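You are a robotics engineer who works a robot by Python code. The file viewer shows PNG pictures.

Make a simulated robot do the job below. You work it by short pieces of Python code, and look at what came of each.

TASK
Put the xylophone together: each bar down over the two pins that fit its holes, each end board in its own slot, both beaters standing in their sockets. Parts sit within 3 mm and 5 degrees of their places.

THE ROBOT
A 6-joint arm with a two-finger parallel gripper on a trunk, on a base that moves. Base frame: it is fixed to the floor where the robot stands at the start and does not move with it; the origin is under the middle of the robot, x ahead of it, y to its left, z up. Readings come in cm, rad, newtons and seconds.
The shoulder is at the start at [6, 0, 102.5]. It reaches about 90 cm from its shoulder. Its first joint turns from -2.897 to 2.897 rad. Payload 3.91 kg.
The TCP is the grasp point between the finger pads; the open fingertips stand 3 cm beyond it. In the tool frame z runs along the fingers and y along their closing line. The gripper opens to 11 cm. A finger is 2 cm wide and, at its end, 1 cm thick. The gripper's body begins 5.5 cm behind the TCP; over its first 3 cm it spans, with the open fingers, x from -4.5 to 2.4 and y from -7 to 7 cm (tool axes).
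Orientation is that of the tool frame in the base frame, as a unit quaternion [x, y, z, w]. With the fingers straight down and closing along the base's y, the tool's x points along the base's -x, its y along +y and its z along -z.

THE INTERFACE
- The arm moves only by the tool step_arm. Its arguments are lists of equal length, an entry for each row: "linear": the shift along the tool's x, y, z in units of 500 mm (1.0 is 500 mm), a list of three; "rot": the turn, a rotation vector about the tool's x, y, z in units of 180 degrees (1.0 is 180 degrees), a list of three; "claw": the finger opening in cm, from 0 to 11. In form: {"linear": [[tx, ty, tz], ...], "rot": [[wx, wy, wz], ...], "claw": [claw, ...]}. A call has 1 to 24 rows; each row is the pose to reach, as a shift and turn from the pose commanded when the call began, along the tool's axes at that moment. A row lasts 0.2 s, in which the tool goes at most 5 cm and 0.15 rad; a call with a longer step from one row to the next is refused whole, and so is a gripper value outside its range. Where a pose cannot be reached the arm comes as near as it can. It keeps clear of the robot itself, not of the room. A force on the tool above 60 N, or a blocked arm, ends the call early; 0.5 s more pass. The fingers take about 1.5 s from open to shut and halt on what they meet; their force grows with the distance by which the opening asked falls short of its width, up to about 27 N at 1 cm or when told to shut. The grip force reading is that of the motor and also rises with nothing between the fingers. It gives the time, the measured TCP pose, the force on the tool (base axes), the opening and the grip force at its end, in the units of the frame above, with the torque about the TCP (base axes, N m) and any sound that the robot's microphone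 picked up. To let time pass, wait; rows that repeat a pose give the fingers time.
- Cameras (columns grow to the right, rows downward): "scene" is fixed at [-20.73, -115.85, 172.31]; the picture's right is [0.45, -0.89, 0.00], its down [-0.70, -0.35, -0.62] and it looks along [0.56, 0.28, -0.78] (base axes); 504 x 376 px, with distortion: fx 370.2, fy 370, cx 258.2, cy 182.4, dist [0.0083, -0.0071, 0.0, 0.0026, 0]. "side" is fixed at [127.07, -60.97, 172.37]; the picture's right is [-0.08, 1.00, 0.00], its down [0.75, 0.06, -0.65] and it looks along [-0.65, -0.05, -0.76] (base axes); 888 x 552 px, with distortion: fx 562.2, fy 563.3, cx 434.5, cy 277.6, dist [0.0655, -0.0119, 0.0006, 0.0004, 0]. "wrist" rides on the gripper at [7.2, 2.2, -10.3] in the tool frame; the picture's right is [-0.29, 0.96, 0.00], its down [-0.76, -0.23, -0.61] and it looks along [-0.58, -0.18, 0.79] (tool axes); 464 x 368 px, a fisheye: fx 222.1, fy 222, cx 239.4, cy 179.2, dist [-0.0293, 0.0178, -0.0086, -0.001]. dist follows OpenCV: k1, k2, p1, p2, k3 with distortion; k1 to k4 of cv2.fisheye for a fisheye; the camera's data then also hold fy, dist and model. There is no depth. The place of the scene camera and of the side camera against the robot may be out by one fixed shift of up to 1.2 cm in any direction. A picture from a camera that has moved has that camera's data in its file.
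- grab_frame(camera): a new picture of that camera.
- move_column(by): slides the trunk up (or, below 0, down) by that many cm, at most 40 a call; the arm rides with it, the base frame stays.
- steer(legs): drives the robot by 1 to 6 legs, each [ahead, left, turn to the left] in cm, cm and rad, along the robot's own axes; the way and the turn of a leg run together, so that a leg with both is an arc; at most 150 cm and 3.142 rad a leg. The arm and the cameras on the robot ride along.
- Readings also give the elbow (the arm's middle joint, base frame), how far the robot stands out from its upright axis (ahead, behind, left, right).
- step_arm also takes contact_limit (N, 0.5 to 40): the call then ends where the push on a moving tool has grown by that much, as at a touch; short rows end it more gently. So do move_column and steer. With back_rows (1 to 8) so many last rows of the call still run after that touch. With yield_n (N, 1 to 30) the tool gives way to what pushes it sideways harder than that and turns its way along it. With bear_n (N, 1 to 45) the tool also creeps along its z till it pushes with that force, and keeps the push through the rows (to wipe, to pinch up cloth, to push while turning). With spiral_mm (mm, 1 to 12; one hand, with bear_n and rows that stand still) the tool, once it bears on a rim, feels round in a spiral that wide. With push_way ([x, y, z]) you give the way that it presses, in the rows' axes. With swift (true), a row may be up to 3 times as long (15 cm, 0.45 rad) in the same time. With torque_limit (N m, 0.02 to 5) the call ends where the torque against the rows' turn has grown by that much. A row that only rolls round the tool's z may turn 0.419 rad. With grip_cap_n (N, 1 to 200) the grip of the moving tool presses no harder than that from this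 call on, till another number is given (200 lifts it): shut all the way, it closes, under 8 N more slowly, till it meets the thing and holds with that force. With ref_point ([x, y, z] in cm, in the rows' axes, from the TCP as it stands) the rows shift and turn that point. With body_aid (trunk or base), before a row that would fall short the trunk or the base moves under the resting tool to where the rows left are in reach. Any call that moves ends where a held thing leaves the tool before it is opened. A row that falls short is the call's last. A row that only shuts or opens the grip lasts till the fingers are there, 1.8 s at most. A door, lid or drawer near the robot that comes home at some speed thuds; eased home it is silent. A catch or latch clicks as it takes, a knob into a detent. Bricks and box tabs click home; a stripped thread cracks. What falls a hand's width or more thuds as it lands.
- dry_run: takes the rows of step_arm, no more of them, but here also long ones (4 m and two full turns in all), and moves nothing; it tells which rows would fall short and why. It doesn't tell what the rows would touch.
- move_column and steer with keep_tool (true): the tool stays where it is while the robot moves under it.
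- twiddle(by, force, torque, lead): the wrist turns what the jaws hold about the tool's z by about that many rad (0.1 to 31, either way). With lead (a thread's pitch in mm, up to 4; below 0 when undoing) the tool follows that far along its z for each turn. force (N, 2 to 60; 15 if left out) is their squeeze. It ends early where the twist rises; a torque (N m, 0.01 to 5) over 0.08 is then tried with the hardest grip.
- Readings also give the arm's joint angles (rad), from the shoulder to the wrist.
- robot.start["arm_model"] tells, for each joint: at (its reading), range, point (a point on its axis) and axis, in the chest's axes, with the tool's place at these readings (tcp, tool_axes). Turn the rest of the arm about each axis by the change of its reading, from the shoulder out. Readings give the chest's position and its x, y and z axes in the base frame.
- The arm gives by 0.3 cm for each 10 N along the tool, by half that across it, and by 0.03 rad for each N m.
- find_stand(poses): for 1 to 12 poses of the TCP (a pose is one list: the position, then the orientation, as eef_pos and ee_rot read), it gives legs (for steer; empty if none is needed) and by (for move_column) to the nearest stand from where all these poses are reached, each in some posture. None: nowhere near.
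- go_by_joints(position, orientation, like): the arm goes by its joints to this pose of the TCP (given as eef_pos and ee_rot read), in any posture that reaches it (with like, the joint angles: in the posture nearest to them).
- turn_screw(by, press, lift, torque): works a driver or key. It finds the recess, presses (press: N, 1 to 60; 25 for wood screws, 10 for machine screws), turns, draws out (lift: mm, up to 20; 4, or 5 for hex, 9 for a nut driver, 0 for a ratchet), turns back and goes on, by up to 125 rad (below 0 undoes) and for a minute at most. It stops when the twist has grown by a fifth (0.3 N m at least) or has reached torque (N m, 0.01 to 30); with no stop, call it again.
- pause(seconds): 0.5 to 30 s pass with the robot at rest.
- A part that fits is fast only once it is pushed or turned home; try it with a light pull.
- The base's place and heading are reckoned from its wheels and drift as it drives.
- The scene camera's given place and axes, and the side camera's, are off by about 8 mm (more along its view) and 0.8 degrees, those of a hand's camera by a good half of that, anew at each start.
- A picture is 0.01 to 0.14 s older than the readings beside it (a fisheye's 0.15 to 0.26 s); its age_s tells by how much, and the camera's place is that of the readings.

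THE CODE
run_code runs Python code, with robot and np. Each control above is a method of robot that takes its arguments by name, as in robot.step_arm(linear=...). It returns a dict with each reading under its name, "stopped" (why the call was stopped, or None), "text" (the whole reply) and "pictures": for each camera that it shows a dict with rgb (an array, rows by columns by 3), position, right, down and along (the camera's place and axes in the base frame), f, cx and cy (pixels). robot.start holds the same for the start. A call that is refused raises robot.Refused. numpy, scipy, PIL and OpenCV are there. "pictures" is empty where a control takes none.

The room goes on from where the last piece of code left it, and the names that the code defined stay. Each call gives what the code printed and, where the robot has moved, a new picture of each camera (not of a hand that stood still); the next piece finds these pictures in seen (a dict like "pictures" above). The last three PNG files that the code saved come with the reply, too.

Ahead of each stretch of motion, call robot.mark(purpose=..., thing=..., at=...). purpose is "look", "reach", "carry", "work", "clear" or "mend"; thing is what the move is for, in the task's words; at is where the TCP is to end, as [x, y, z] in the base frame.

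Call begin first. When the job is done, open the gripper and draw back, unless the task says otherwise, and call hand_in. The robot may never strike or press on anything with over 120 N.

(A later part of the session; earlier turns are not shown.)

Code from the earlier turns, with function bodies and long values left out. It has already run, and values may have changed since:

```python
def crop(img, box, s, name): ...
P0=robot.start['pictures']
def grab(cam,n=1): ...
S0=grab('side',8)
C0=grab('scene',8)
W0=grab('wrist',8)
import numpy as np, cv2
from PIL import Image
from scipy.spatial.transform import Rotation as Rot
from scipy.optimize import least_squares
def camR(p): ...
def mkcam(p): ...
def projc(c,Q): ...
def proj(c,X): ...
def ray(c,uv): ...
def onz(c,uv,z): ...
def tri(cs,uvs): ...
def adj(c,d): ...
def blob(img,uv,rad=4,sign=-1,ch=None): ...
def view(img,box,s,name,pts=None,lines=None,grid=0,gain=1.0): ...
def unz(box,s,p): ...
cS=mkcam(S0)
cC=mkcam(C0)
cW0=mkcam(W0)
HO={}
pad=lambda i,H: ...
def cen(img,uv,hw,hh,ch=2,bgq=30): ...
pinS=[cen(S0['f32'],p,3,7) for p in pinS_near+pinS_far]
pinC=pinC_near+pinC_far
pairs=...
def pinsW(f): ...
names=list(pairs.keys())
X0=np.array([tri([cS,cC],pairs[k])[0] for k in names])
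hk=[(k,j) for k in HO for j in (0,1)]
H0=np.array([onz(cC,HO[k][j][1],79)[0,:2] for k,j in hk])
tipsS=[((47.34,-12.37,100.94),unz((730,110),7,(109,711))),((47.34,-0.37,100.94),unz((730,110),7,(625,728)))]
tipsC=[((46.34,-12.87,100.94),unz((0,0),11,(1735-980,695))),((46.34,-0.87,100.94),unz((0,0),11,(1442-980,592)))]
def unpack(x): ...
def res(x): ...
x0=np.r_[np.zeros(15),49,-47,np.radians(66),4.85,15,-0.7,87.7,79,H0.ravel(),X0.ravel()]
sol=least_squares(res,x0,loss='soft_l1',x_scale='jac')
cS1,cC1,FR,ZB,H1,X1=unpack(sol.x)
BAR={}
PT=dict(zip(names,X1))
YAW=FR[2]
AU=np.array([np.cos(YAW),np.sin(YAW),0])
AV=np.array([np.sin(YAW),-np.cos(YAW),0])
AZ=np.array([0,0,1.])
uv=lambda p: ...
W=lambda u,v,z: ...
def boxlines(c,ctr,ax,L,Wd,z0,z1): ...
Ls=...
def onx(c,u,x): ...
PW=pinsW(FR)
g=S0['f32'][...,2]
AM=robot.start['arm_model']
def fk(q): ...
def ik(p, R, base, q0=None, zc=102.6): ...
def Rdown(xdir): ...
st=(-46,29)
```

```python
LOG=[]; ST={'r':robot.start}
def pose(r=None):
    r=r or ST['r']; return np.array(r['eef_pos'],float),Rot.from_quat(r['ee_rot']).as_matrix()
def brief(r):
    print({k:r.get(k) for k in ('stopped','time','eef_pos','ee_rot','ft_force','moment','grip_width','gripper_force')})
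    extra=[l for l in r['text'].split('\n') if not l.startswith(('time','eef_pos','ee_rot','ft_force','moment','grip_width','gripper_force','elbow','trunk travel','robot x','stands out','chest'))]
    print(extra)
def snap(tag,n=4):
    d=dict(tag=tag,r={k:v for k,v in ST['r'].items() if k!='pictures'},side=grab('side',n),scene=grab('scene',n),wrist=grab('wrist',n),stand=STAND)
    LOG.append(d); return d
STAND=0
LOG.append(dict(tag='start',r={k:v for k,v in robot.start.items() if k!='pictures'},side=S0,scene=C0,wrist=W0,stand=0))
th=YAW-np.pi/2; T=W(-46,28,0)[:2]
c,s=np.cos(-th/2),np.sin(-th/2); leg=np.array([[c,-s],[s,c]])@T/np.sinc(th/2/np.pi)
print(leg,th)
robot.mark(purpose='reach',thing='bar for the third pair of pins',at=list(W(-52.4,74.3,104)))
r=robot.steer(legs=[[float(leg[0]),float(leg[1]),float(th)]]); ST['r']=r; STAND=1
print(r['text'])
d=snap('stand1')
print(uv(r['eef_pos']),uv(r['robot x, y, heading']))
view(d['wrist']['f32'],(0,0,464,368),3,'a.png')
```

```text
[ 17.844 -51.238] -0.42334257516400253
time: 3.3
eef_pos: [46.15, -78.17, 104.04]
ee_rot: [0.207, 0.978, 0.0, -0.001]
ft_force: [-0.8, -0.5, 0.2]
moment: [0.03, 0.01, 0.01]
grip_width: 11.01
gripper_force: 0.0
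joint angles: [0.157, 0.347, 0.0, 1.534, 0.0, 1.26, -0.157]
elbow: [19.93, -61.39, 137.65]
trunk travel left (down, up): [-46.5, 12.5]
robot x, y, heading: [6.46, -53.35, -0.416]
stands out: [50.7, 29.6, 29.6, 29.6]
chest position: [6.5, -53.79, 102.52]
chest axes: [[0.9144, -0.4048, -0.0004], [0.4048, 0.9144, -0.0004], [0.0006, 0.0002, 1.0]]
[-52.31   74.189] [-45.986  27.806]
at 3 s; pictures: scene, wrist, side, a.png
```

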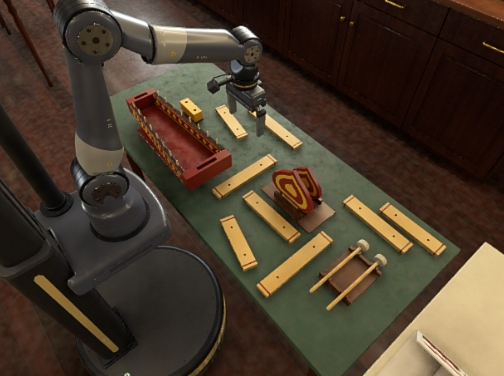

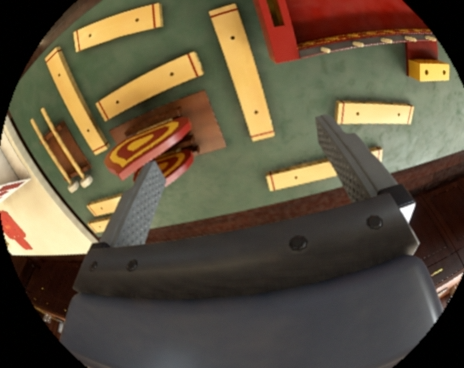

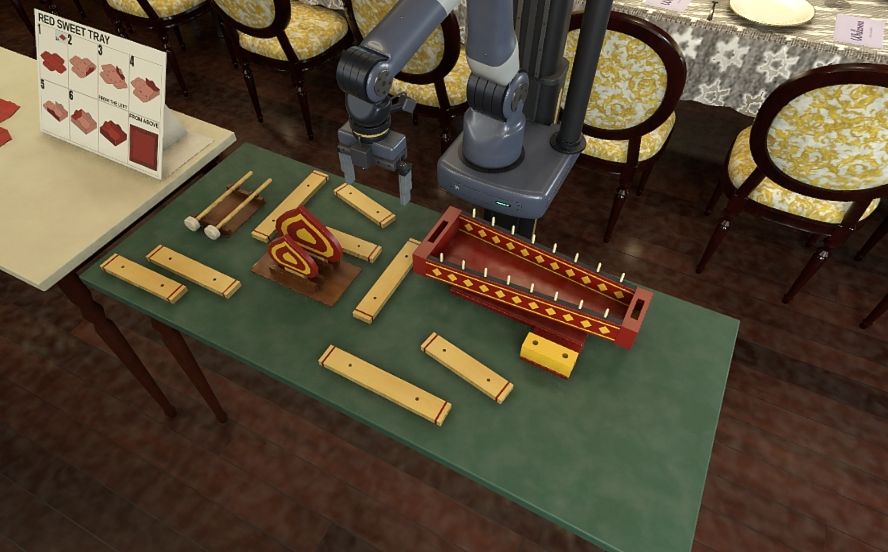

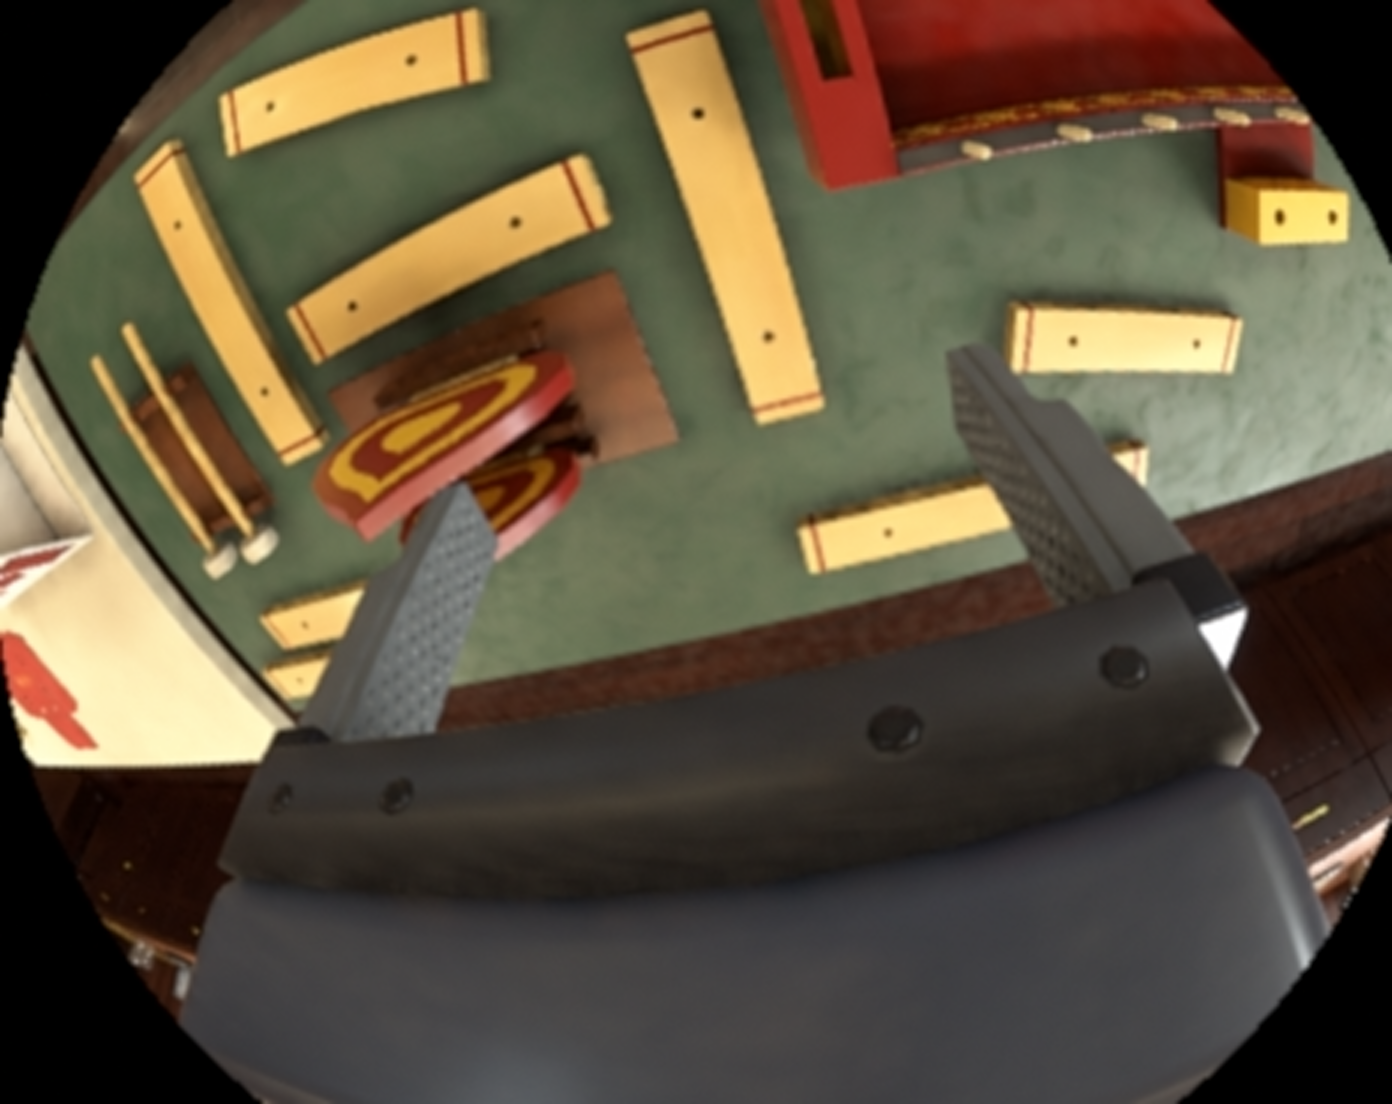

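```python
d=LOG[-1]; cw=mkcam(d['wrist']); print(cw['t'],cw['R'])
p,R=pose(); print('cam in tool',R.T@(cw['t']-p)); 
p0,R0=pose(robot.start); print(R0.T@(cW0['t']-p0))
obs={('C',0):(698,113),('C',1):(768,336),('D',1):(515,222),('D',0):(352,305),('E',1):(411,60),('E',0):(270,106),('F',0):(178,225),('F',1):(264,391),('A',0):(1073,341),('A',1):(1196,343),('B',0):(888,533),('G',0):(305,625),('H',0):(299,680)}
Xs=[];Us=[]
for (k,j),u in obs.items():
    Xs.append(np.r_[BAR[k][j],ZB]); Us.append(blob(d['wrist']['f32'],unz((0,0),3,u),3.5 if k in 'CDE' else 2.8))
for k,u in (('sock0',(1279,217)),('sock1',(1332,217))):
    Xs.append(PT[k]); Us.append(blob(d['wrist']['f32'],unz((0,0),3,u),3.5))
Xs=np.array(Xs);Us=np.array(Us)
print((proj(cw,Xs)-Us).T)
s=least_squares(lambda x:(proj(adj(cw,x),Xs)-Us).ravel(),np.zeros(6))
print(s.x,np.degrees(s.x[3:]),'world rot',np.degrees(cw['R']@s.x[3:])); print(s.fun.reshape(-1,2).T)
d['obs']=(Xs,Us)
def fingerlines(c,p,R,w):
    out=[]
    for sg in (1,-1):
        for z in (3,):
            q=np.array([[1,sg*w/2,z],[1,sg*(w/2+1),z],[-1,sg*(w/2+1),z],[-1,sg*w/2,z],[1,sg*w/2,z]])
            out.append(proj(c,p+q@R.T))
        for x in (1,-1):
            out.append(proj(c,p+np.linspace([x,sg*w/2,3],[x,sg*w/2,-3],7)@R.T))
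    return out
a=view(d['side']['f32'],(325,115,425,215),9,None,lines=fingerlines(cS1,p,R,11),gain=1.5,grid=10)
b=view(d['scene']['f32'],(200,55,290,145),10,None,lines=fingerlines(cC1,p,R,11),gain=1.5,grid=10)
Image.fromarray(np.hstack([a,b])).save('a.png')
view(d['wrist']['f32'],(80,90,430,260),4,'b.png',lines=fingerlines(cw,p,R,11),gain=1.3,grid=20)
```

```text
[ 40.59 -73.19 114.44] [[ 0.653  0.602  0.46 ]
 [ 0.758 -0.519 -0.396]
 [ 0.     0.607 -0.795]]
cam in tool [  7.121   2.296 -10.387]
[  7.26   2.34 -10.55]
[[ 2.786  2.473  5.217  6.486  5.223  5.659  6.239  6.347 -0.467 -1.47   1.462  5.836  5.712 -2.043 -2.093]
 [ 8.103  5.607  6.919  5.733  8.073  6.921  5.796  4.676  4.528  3.972  2.913  2.635  2.4    4.77   4.15 ]]
[ 1.06  -0.576 -0.936 -0.007  0.01  -0.004] [-0.387  0.553 -0.232] world rot [-0.026 -0.488  0.52 ]
[[-0.269 -0.135  0.109  0.238 -0.027 -0.166  0.062 -0.097  0.114 -0.152 -0.061  0.135  0.318  0.017 -0.027]
 [-0.158 -0.115 -0.188 -0.102  0.008 -0.131  0.024 -0.031 -0.059  0.149 -0.042  0.125  0.324  0.199  0.166]]
at 3 s; pictures: a.png, b.png
```

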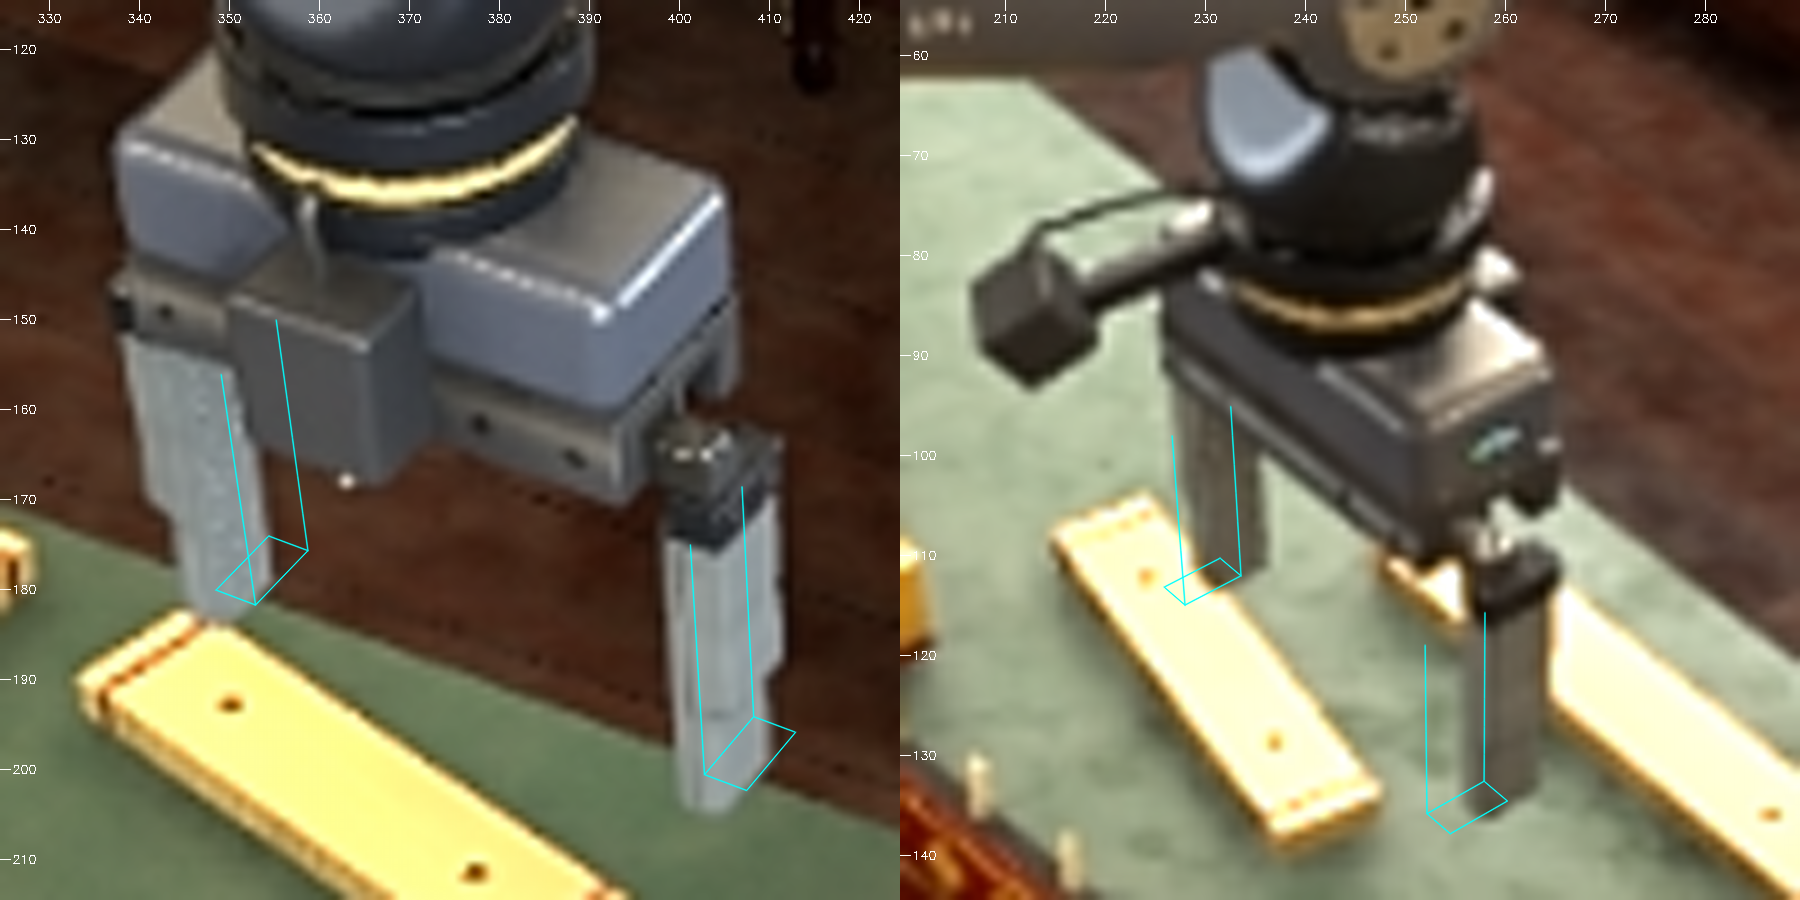

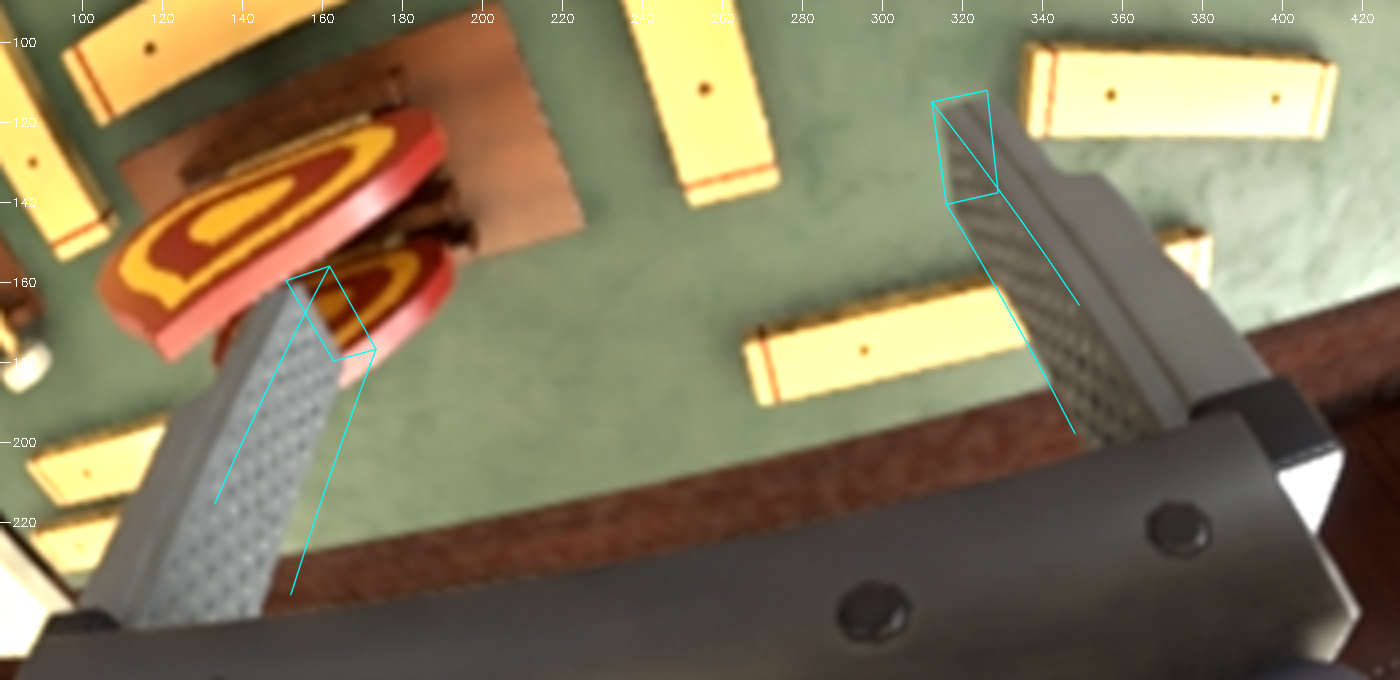

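```python
print(seen['wrist']['position'],d['wrist']['position'],seen['wrist']['right'],d['wrist']['right'],seen['wrist']['along'],d['wrist']['along'])
print(P0['wrist']['position'],W0['position'])
print(r.keys(), r['pictures'].keys())
for L in LOG:
    rr=L['r']; t,Rt,_=fk(rr['joint angles']); ca=np.array(rr['chest axes']).T
    print('fk',np.array(rr['chest position'])+ca@t, rr['eef_pos'])
a=view(W0['f32'],(115,145,185,250),8,None,gain=1.6,grid=10)
b=view(W0['f32'],(305,100,395,205),8,None,gain=1.6,grid=10)
Image.fromarray(np.hstack([a,b])).save('a.png')
a=view(d['wrist']['f32'],(115,145,185,250),8,None,gain=1.6,grid=10)
b=view(d['wrist']['f32'],(305,100,395,205),8,None,gain=1.6,grid=10)
Image.fromarray(np.hstack([a,b])).save('b.png')
```

```text
[ 40.59 -73.19 114.44] [ 40.59 -73.19 114.44] [0.652 0.758 0.   ] [0.652 0.758 0.   ] [ 0.46  -0.396 -0.794] [ 0.46  -0.396 -0.794]
[ 39.08  -4.03 114.49] [ 39.08  -4.03 114.49]
dict_keys(['stopped', 'text', 'time', 'eef_pos', 'ee_rot', 'ft_force', 'moment', 'grip_width', 'gripper_force', 'joint angles', 'elbow', 'trunk travel left (down, up)', 'robot x, y, heading', 'stands out', 'chest position', 'chest axes', 'pictures']) dict_keys([])
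fk [ 46.084  -6.314 104.255] [46.34, -6.37, 103.94]
fk [ 46.064 -78.286 104.18 ] [46.15, -78.17, 104.04]
at 3 s; pictures: a.png, b.png
```

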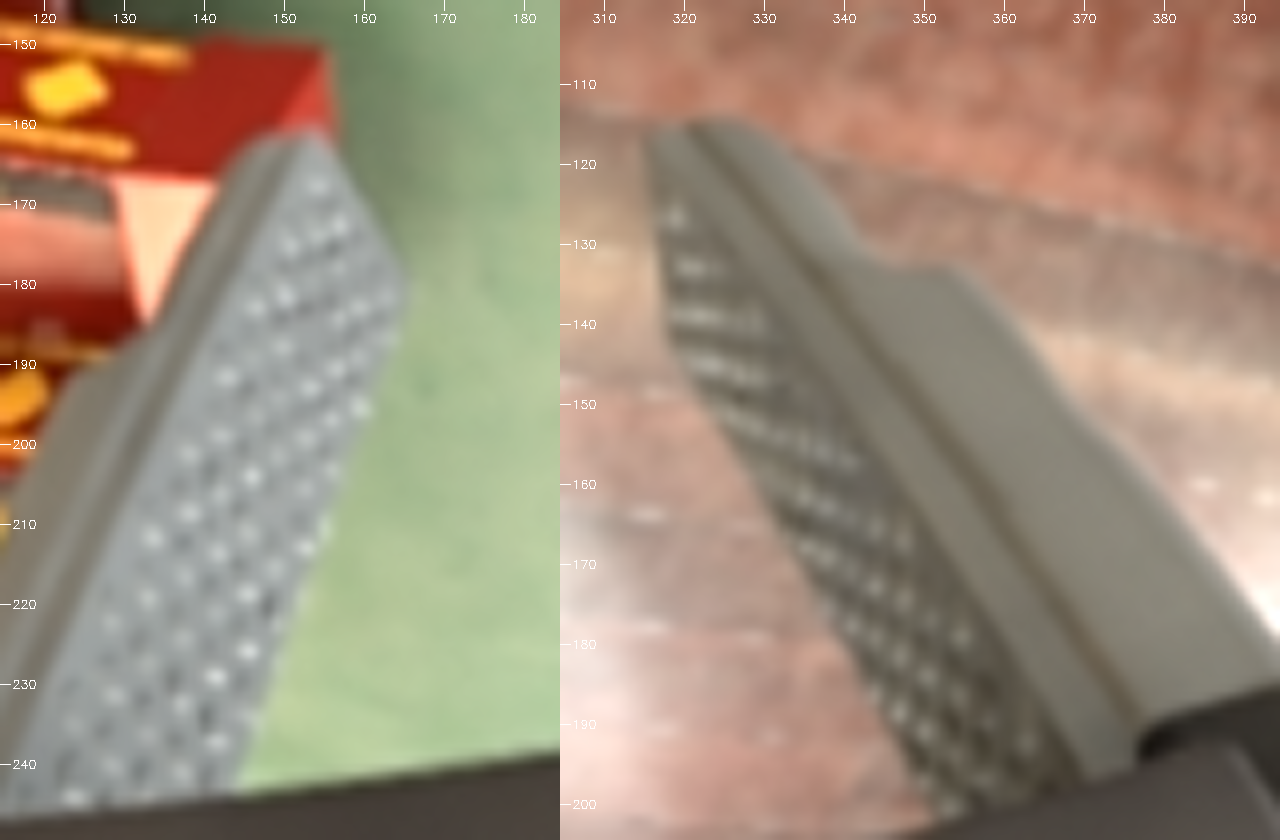

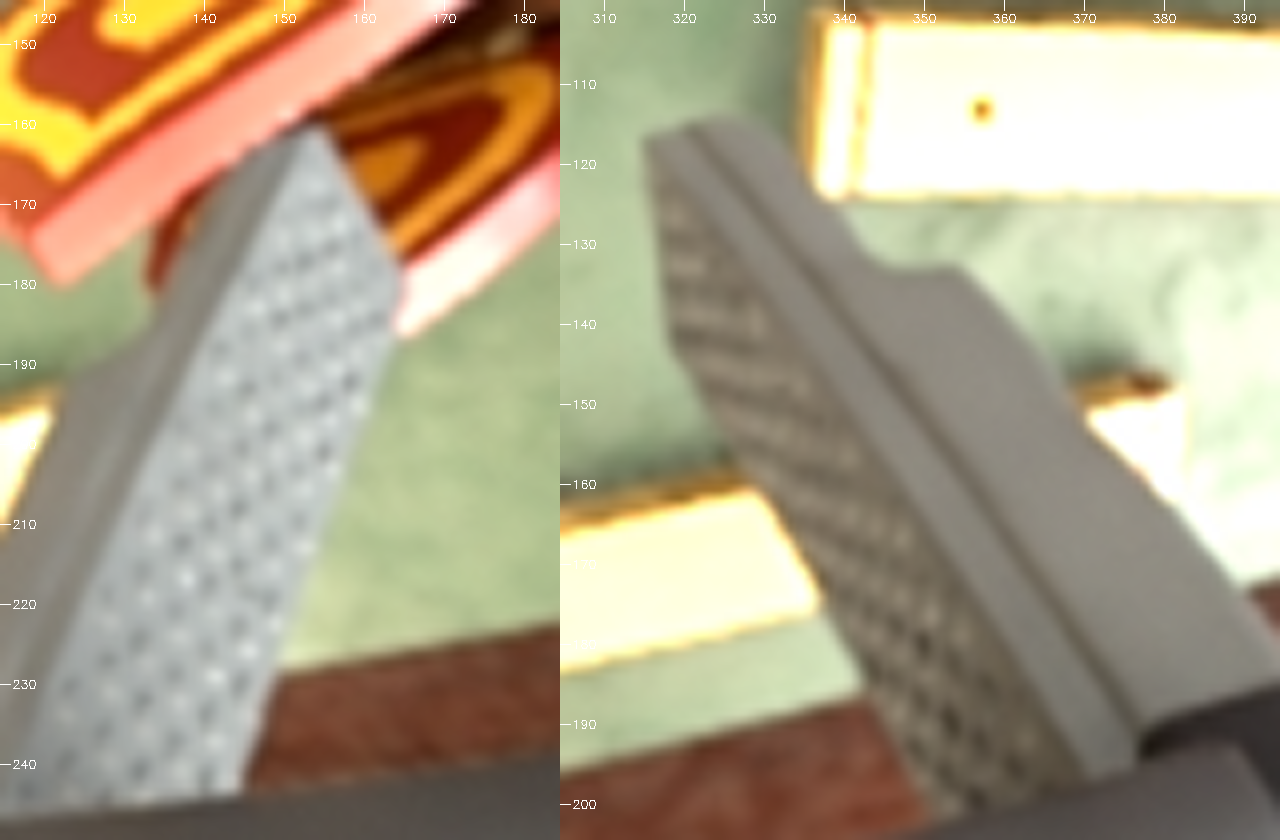

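```python
RCT=R0.T@cW0['R']; TCT=np.array([7.2,2.19,-10.3])
def toolpose(pic):
    c=mkcam(pic); R=c['R']@RCT.T; return c['t']-R@TCT,R
def camtool(e):
    c=dict(cW0); c['R']=RCT@Rot.from_rotvec(e[3:6]).as_matrix(); c['t']=TCT+e[:3]; return c
PIV=W(-40,65,85)
def o2w(s,p,R):  # odometry frame -> world frame
    Q=Rot.from_rotvec(s[3:6]).as_matrix(); return Q@(p-PIV)+PIV+s[:3],Q@R
def w2o(s,p,R):
    Q=Rot.from_rotvec(s[3:6]).as_matrix(); return Q.T@(p-PIV-s[:3])+PIV,Q.T@R
def camworld(e,p,R):
    c=camtool(e); c['t']=p+R@c['t']; c['R']=R@c['R']; return c
FT=[((1,-5.5,3),(154.3,160.0)),((-1,-5.5,3),(165.7,180.8)),((1,5.5,3),(314.6,116.5)),((-1,5.5,3),(318.2,143.3))]
d['fixed']=[('side',(-1,-6,3),unz((325,115),9,(213,621))),('side',(-1,6,3),unz((325,115),9,(704,812))),
            ('scene',(0,-6.5,3),unz((200,55),10,(1510-900,812))),('scene',(-1,5.5,3),unz((200,55),10,(1268-900,576)))]
def ba(verbose=True):
    Ls=[L for L in LOG if 'obs' in L]; stands=sorted({L['stand'] for L in Ls})
    def un(x): return x[:6],{s:x[6+6*i:12+6*i] for i,s in enumerate(stands)},x[6+6*len(stands):].reshape(-1,6)
    def rs(x,show=False):
        e,S,N=un(x); r=[e[:3]/0.5,e[3:]/0.008]
        for s in S.values(): r+=[s[:3]/2,s[3:5]/0.003,s[5:]/0.02]
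        ct=camtool(e); ft=np.array([proj(ct,a)[0]-np.array(b) for a,b in FT]); r.append(ft.ravel()/0.7)
        if show: print('tips',ft.ravel())
        for L,n in zip(Ls,N):
            p,R=o2w(S[L['stand']],*toolpose(L['wrist'])); p=p+n[:3]; R=Rot.from_rotvec(n[3:]).as_matrix()@R
            r+=[n[:3]/0.06,n[3:]/0.002]
            q=proj(camworld(e,p,R),L['obs'][0])-L['obs'][1]; r.append(q.ravel()/0.3)
            fx=[proj(cS1 if c=='side' else cC1,p+R@np.array(a))[0]-u for c,a,u in L.get('fixed',[])]
            r+=[f/0.6 for f in fx]
            L['pose']=(p,R)
            if show: print(L['tag'],len(q),'rms',q.std().round(2),'n',n[:3],np.degrees(n[3:]),np.array(fx).ravel())
        return np.concatenate(r)
    s=least_squares(rs,np.zeros(6+6*len(stands)+6*len(Ls)),x_scale='jac',loss='soft_l1')
    rs(s.x,verbose); e,S,N=un(s.x)
    if verbose:
        print('mount',e[:3],np.degrees(e[3:]))
        for k,v in S.items(): print('stand',k,v[:3],np.degrees(v[3:]))
    return e,S
EW,SO=ba()
view(W0['f32'],(0,120,170,250),8,'a.png',pts=proj(camworld(EW,*toolpose(W0)),np.vstack([PW,PW+AZ*1.25,[PT['sock0'],PT['sock1']],[np.r_[q,ZB] for k in 'AB' for q in BAR[k]]])))
```

```text
tips [ 0.091 -0.657  1.273  0.148 -0.121 -0.298 -0.303  0.083]
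stand1 15 rms 0.15 n [ 0.001 -0.    -0.   ] [-0.013 -0.012  0.001] [-0.869  0.004 -0.704 -0.65  -0.127 -1.018  0.037 -1.389]
mount [-0.33   0.164  0.902] [-0.376  0.429 -0.077]
stand 1 [ 0.658 -0.576 -0.055] [-0.028 -0.026  0.191]
at 3 s; pictures: a.png
```

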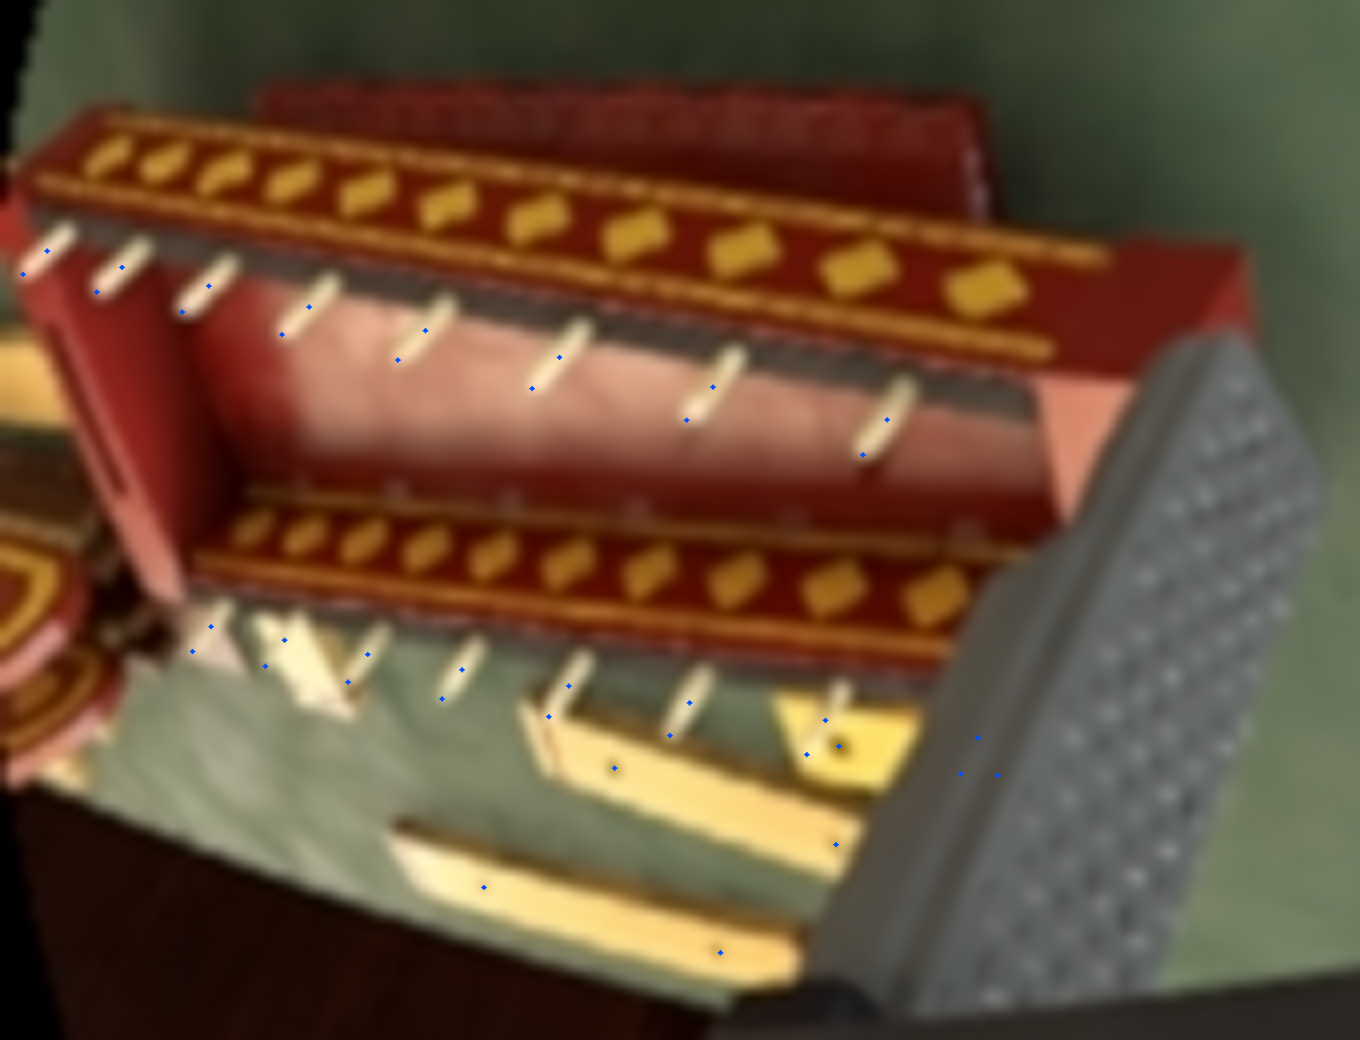

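```python
from scipy.spatial.transform import Slerp
def here():
    pic=robot.grab_frame(camera='wrist')['pictures']['wrist']
    return o2w(SO[STAND],*toolpose(pic))
def plan(p0,R0,c0,wps,v=4.2,w=0.135,blend=4.0,ease=2.0):
    # wps: list of (pos,R,claw); smooth corners, ease in and out
    P=[p0]+[np.array(a[0],float) for a in wps]; Rs=[R0]+[a[1] for a in wps]; Cl=[c0]+[a[2] for a in wps]
    n=len(P)
    seg=[np.linalg.norm(P[i+1]-P[i]) for i in range(n-1)]
    ang=[Rot.from_matrix(Rs[i].T@Rs[i+1]).magnitude() for i in range(n-1)]
    def at(i,t):
        return P[i]+(P[i+1]-P[i])*t, Rs[i]@Rot.from_rotvec(Rot.from_matrix(Rs[i].T@Rs[i+1]).as_rotvec()*t).as_matrix(), Cl[i]+(Cl[i+1]-Cl[i])*t
    def mix(a,b,t):
        return a[0]+(b[0]-a[0])*t, a[1]@Rot.from_rotvec(Rot.from_matrix(a[1].T@b[1]).as_rotvec()*t).as_matrix(), a[2]+(b[2]-a[2])*t
    bl=blend if np.ndim(blend) else [blend]*(n-2)
    D=[]; tin=0
    for i in range(n-1):
        tout=1 if i==n-2 else 1-min(0.5,bl[i]/max(seg[i],1e-6))
        D+=[at(i,t) for t in np.linspace(tin,tout,40)]
        if i<n-2:
            tin=min(0.5,bl[i]/max(seg[i+1],1e-6)); a,m,b=at(i,tout),at(i,1),at(i+1,tin)
            D+=[mix(mix(a,m,t),mix(m,b,t),t) for t in np.linspace(0,1,30)]
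    s=np.r_[0,np.cumsum([max(np.linalg.norm(b[0]-a[0])/v,Rot.from_matrix(a[1].T@b[1]).magnitude()/w,1e-9) for a,b in zip(D[:-1],D[1:])])]
    N=1
    while True:
        k=np.arange(N)+0.5; sp=np.minimum(1,np.minimum(k,N-k)/ease) if ease>0 else np.ones(N)
        if sp.sum()>=s[-1]: break
        N+=1
    ss=np.cumsum(sp)/sp.sum()*s[-1]; rows=[]
    for x in ss:
        j=min(np.searchsorted(s,x),len(s)-1); j=max(j,1)
        rows.append(mix(D[j-1],D[j],np.clip((x-s[j-1])/(s[j]-s[j-1]),0,1)))
    return rows
def torows(p0,R0,rows):
    return dict(linear=[(R0.T@(a[0]-p0)/50).tolist() for a in rows],rot=[(Rot.from_matrix(R0.T@a[1]).as_rotvec()/np.pi).tolist() for a in rows],claw=[float(np.clip(a[2],0,11)) for a in rows])
CLAW=[11.0]
def run(p0,R0,rows,quiet=False,**kw):
    i=0; nch=int(np.ceil(len(rows)/24)); sz=int(np.ceil(len(rows)/nch))
    while i<len(rows):
        ch=rows[i:i+sz]; r=robot.step_arm(**torows(p0,R0,ch),**kw); ST['r']=r; CLAW[0]=ch[-1][2]
        if r['stopped']: break
        p0,R0=ch[-1][0],ch[-1][1]; i+=sz
    if not quiet: print(len(rows),'rows'); brief(r)
    return r
def move(wps,v=4.2,w=0.135,blend=4.0,ease=2.0,frm=None,tail=[],dry=False,**kw):
    p0,R0=frm or here(); rows=plan(p0,R0,CLAW[0],wps,v,w,blend,ease)
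    rows+=[(rows[-1][0],rows[-1][1],c) for c in tail]
    if dry:
        idx=np.unique(np.linspace(0,len(rows)-1,min(24,len(rows))).round().astype(int))
        print(len(rows),robot.dry_run(**torows(p0,R0,[rows[i] for i in idx]))['text']); return rows
    return run(p0,R0,rows,**kw)
def mark(purpose,thing,p):
    robot.mark(purpose=purpose,thing=thing,at=[round(float(x),1) for x in w2o(SO[STAND],np.array(p,float),np.eye(3))[0]])
def uvz(p): return np.r_[uv(p),p[2]]
def barpose(k,xdir,off=0.0,g=0.8):
    p,q=BAR[k]; a=np.r_[q-p,0]; a/=np.linalg.norm(a)
    if a@xdir<0: a=-a
    return np.r_[(p+q)/2,ZB-g+3]-a*off,Rdown(a)
pg,Rg=barpose('C',-AV,off=1.2,g=0.9)
print(uvz(pg))
mark('reach','bar for the third pair of pins',pg)
move([(pg+AZ*5,Rg,6.2)])
d=snap('hoverC'); p,R=here(); print(p-(pg+AZ*5),np.degrees(Rot.from_matrix(R@Rg.T).as_rotvec()))
cw=camworld(EW,p,R)
view(d['wrist']['f32'],(0,0,464,368),3,'a.png',pts=proj(cw,[np.r_[q,ZB] for k in BAR for q in BAR[k]]+list(PW)),lines=fingerlines(cw,p,R,ST['r']['grip_width']))
```

```text
[-51.05   76.438  79.295]
7 rows
{'stopped': None, 'time': 5.8, 'eef_pos': [48.02, -77.34, 84.35], 'ee_rot': [0.203, 0.979, 0.0, -0.002], 'ft_force': [0.0, -0.3, -0.8], 'moment': [0.0, 0.02, -0.02], 'grip_width': 6.15, 'gripper_force': 0.1}
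['joint angles: [0.117, 0.719, 0.0, 1.693, -0.002, 0.733, -0.124]', "joints allow a turn about the tool's z of: [3.142, -2.793]"]
[-0.017  0.017 -0.075] [0.077 0.328 0.144]
at 6 s; pictures: scene, wrist, side, a.png
```

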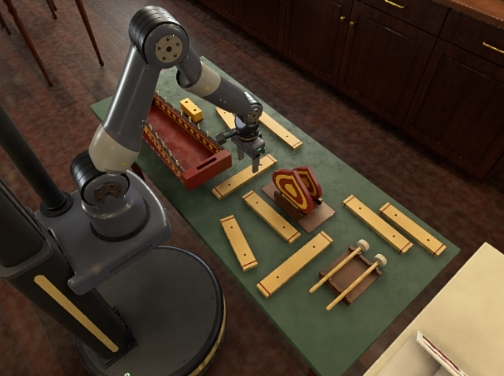

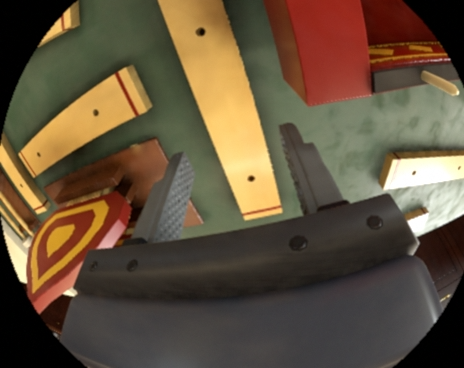

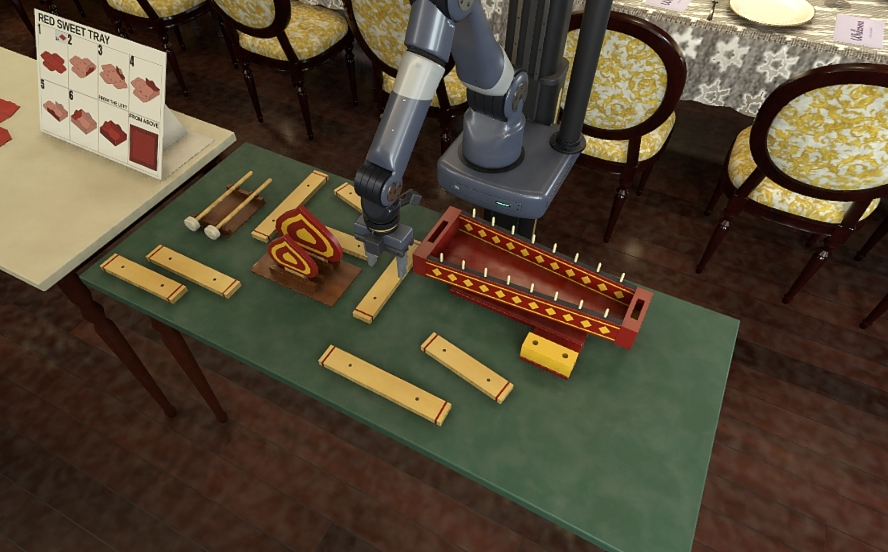

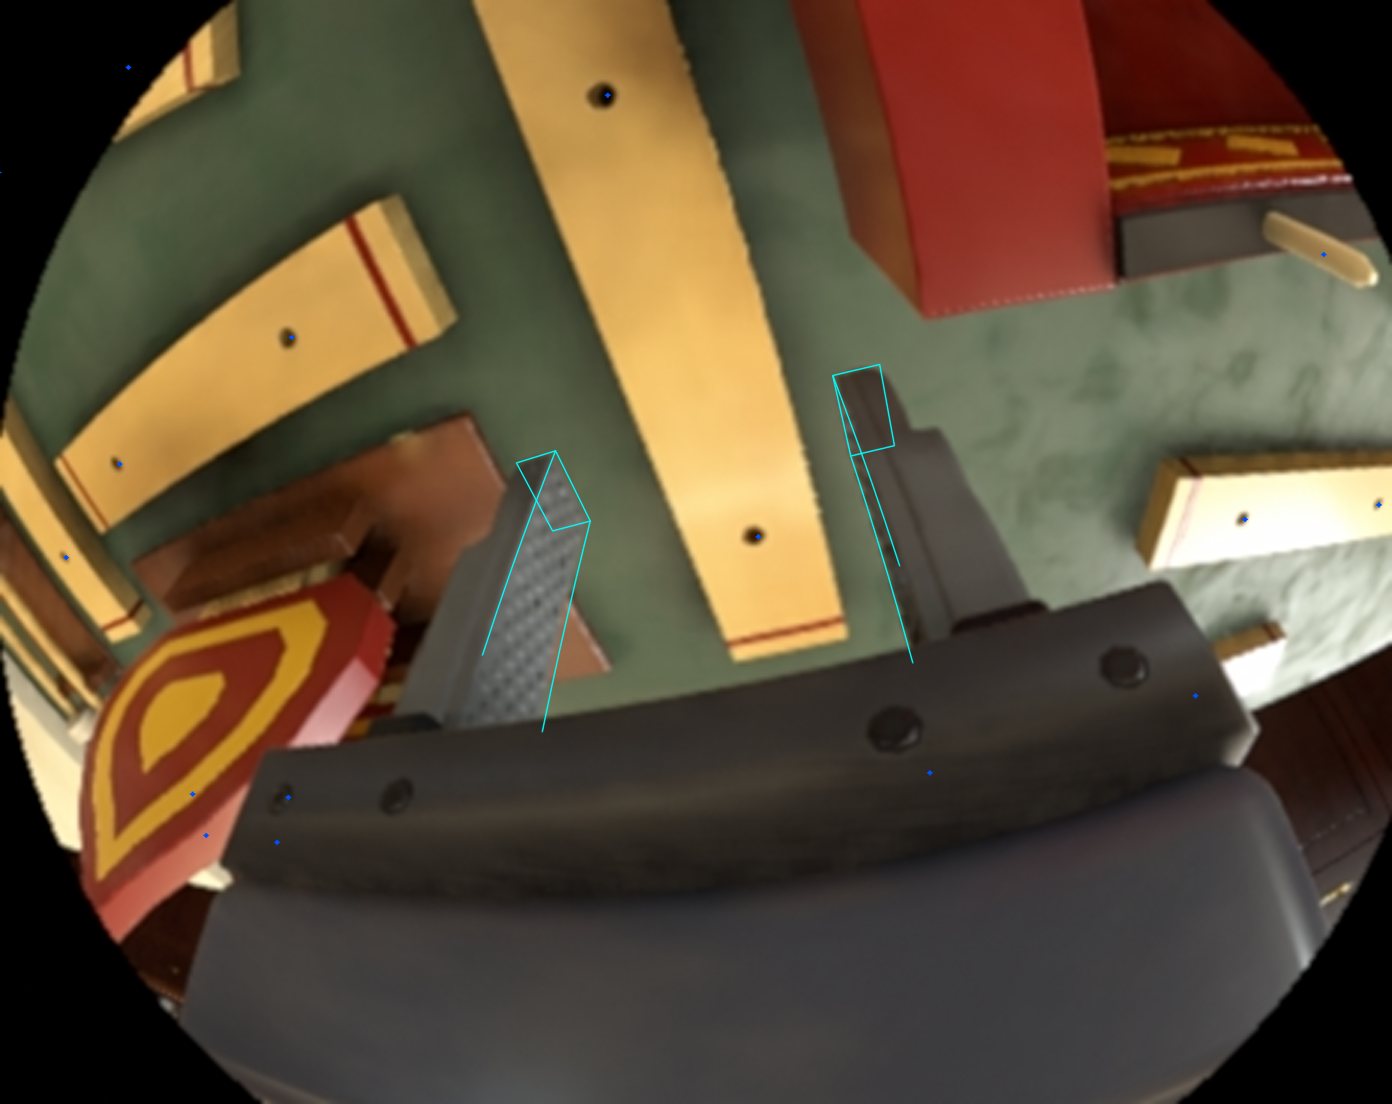

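```python
def blob2(img,u,rad):
    # dark hole on a bright face: centroid of the half-level region
    g=img[...,0].astype(np.float32); S=4; R=int(np.ceil(rad*1.6+3))
    x0,y0=int(round(u[0])),int(round(u[1]))
    if x0-R<0 or y0-R<-3 or x0+R>=g.shape[1] or y0+R>=g.shape[0]: return None
    w=cv2.getRectSubPix(g,(2*R+1,2*R+1),(x0,y0)); w=cv2.resize(w,None,fx=S,fy=S,interpolation=cv2.INTER_CUBIC)
    yy,xx=np.mgrid[:w.shape[0],:w.shape[1]]; xx=(xx+.5)/S-.5-R+x0; yy=(yy+.5)/S-.5-R+y0
    rr=np.hypot(xx-u[0],yy-u[1]); bg=np.percentile(w[rr<R],70); m=np.where(rr<rad+2.5,w,1e9); j=np.unravel_index(m.argmin(),m.shape)
    if bg<110 or bg-w[j]<35: return None
    thr=bg-(0.35 if rad>3 else 0.45)*(bg-w[j])
    n,lab=cv2.connectedComponents((w<thr).astype(np.uint8)); mk=lab==lab[j]
    if mk[0].any() or mk[-1].any() or mk[:,0].any() or mk[:,-1].any(): return None
    return np.array([xx[mk].mean(),yy[mk].mean()]),np.sqrt(mk.sum()/np.pi)/S
ONTABLE=set('ABCDEFGH')
def autoobs(d,skip=(),maxd=4.5):
    p,R=o2w(SO[d['stand']],*toolpose(d['wrist'])); cw=camworld(EW,p,R); Xs=[];Us=[]
    c=[(k+str(j),np.r_[BAR[k][j],ZB],0.35) for k in ONTABLE for j in (0,1)]+[(k,PT[k],0.55) for k in ('sock0','sock1')]
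    for k,X,rd in c:
        if k in skip or k[0] in skip: continue
        u=proj(cw,X)[0]; dist=np.linalg.norm(X-cw['t'])
        if np.hypot(*(u-[239,179]))>232 or not(4<u[1]<260): continue
        b=blob2(d['wrist']['f32'],u,222*rd/dist)
        if b is not None and np.linalg.norm(b[0]-u)<maxd:
            Xs.append(X);Us.append(b[0]); print(k,(b[0]-u).round(2),'dia',round(2*b[1]*dist/222,2),end='; ')
    print()
    if len(Xs): d['obs']=(np.array(Xs),np.array(Us))
autoobs(d); EW,SO=ba()
p,R=d['pose']; print(uvz(p))
move([(pg,Rg,6.2)],frm=(p,R),v=2.5,tail=[0])
d=snap('gripC'); autoobs(d,skip='C'); p,R=here(); print(p-pg,np.degrees(Rot.from_matrix(R@Rg.T).as_rotvec()))
cw=camworld(EW,p,R)
view(d['wrist']['f32'],(0,0,464,368),3,'a.png',pts=proj(cw,[np.r_[q,ZB] for k in BAR for q in BAR[k]]+list(PW)),lines=fingerlines(cw,p,R,ST['r']['grip_width']))
view(d['side']['f32'],(335,215,445,330),9,'b.png',gain=1.2)
```

```text
C0 [-1.73  0.2 ] dia 0.67; C1 [-1.49 -0.27] dia 0.62; F1 [-0.64 -0.23] dia 0.52; A0 [-0.9  -0.19] dia 0.44; D0 [-1.02  0.01] dia 0.49; D1 [-1.28  0.39] dia 0.61; 
tips [ 0.09  -0.645  1.283  0.142 -0.139 -0.29  -0.304  0.1  ]
stand1 15 rms 0.16 n [-0.023 -0.03  -0.001] [-0.035  0.042 -0.026] [-0.824  0.029 -0.642 -0.693 -0.15  -1.02  -0.006 -1.409]
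hoverC 6 rms 0.14 n [0.024 0.029 0.001] [ 0.019 -0.056  0.026] []
mount [-0.328  0.185  0.908] [-0.409  0.363 -0.086]
stand 1 [ 0.687 -0.52  -0.039] [ 0.043 -0.101  0.253]
[-50.93   76.442  84.226]
5 rows
{'stopped': None, 'time': 8.1, 'eef_pos': [47.86, -77.52, 79.47], 'ee_rot': [0.206, 0.978, -0.001, 0.002], 'ft_force': [1.4, -1.1, 1.7], 'moment': [0.03, -0.07, -0.02], 'grip_width': 4.11, 'gripper_force': 26.7}
['joint angles: [0.124, 0.829, 0.0, 1.703, -0.002, 0.602, -0.122]', "joints allow a turn about the tool's z of: [3.142, -2.793]"]
A0 [-0.39  1.29] dia 0.41; D0 [0.54 0.83] dia 0.46; D1 [0.89 1.97] dia 0.58; 
[-0.091 -0.195  0.145] [-0.126 -0.369 -0.27 ]
at 8 s; pictures: scene, wrist, side, a.png, b.png
```

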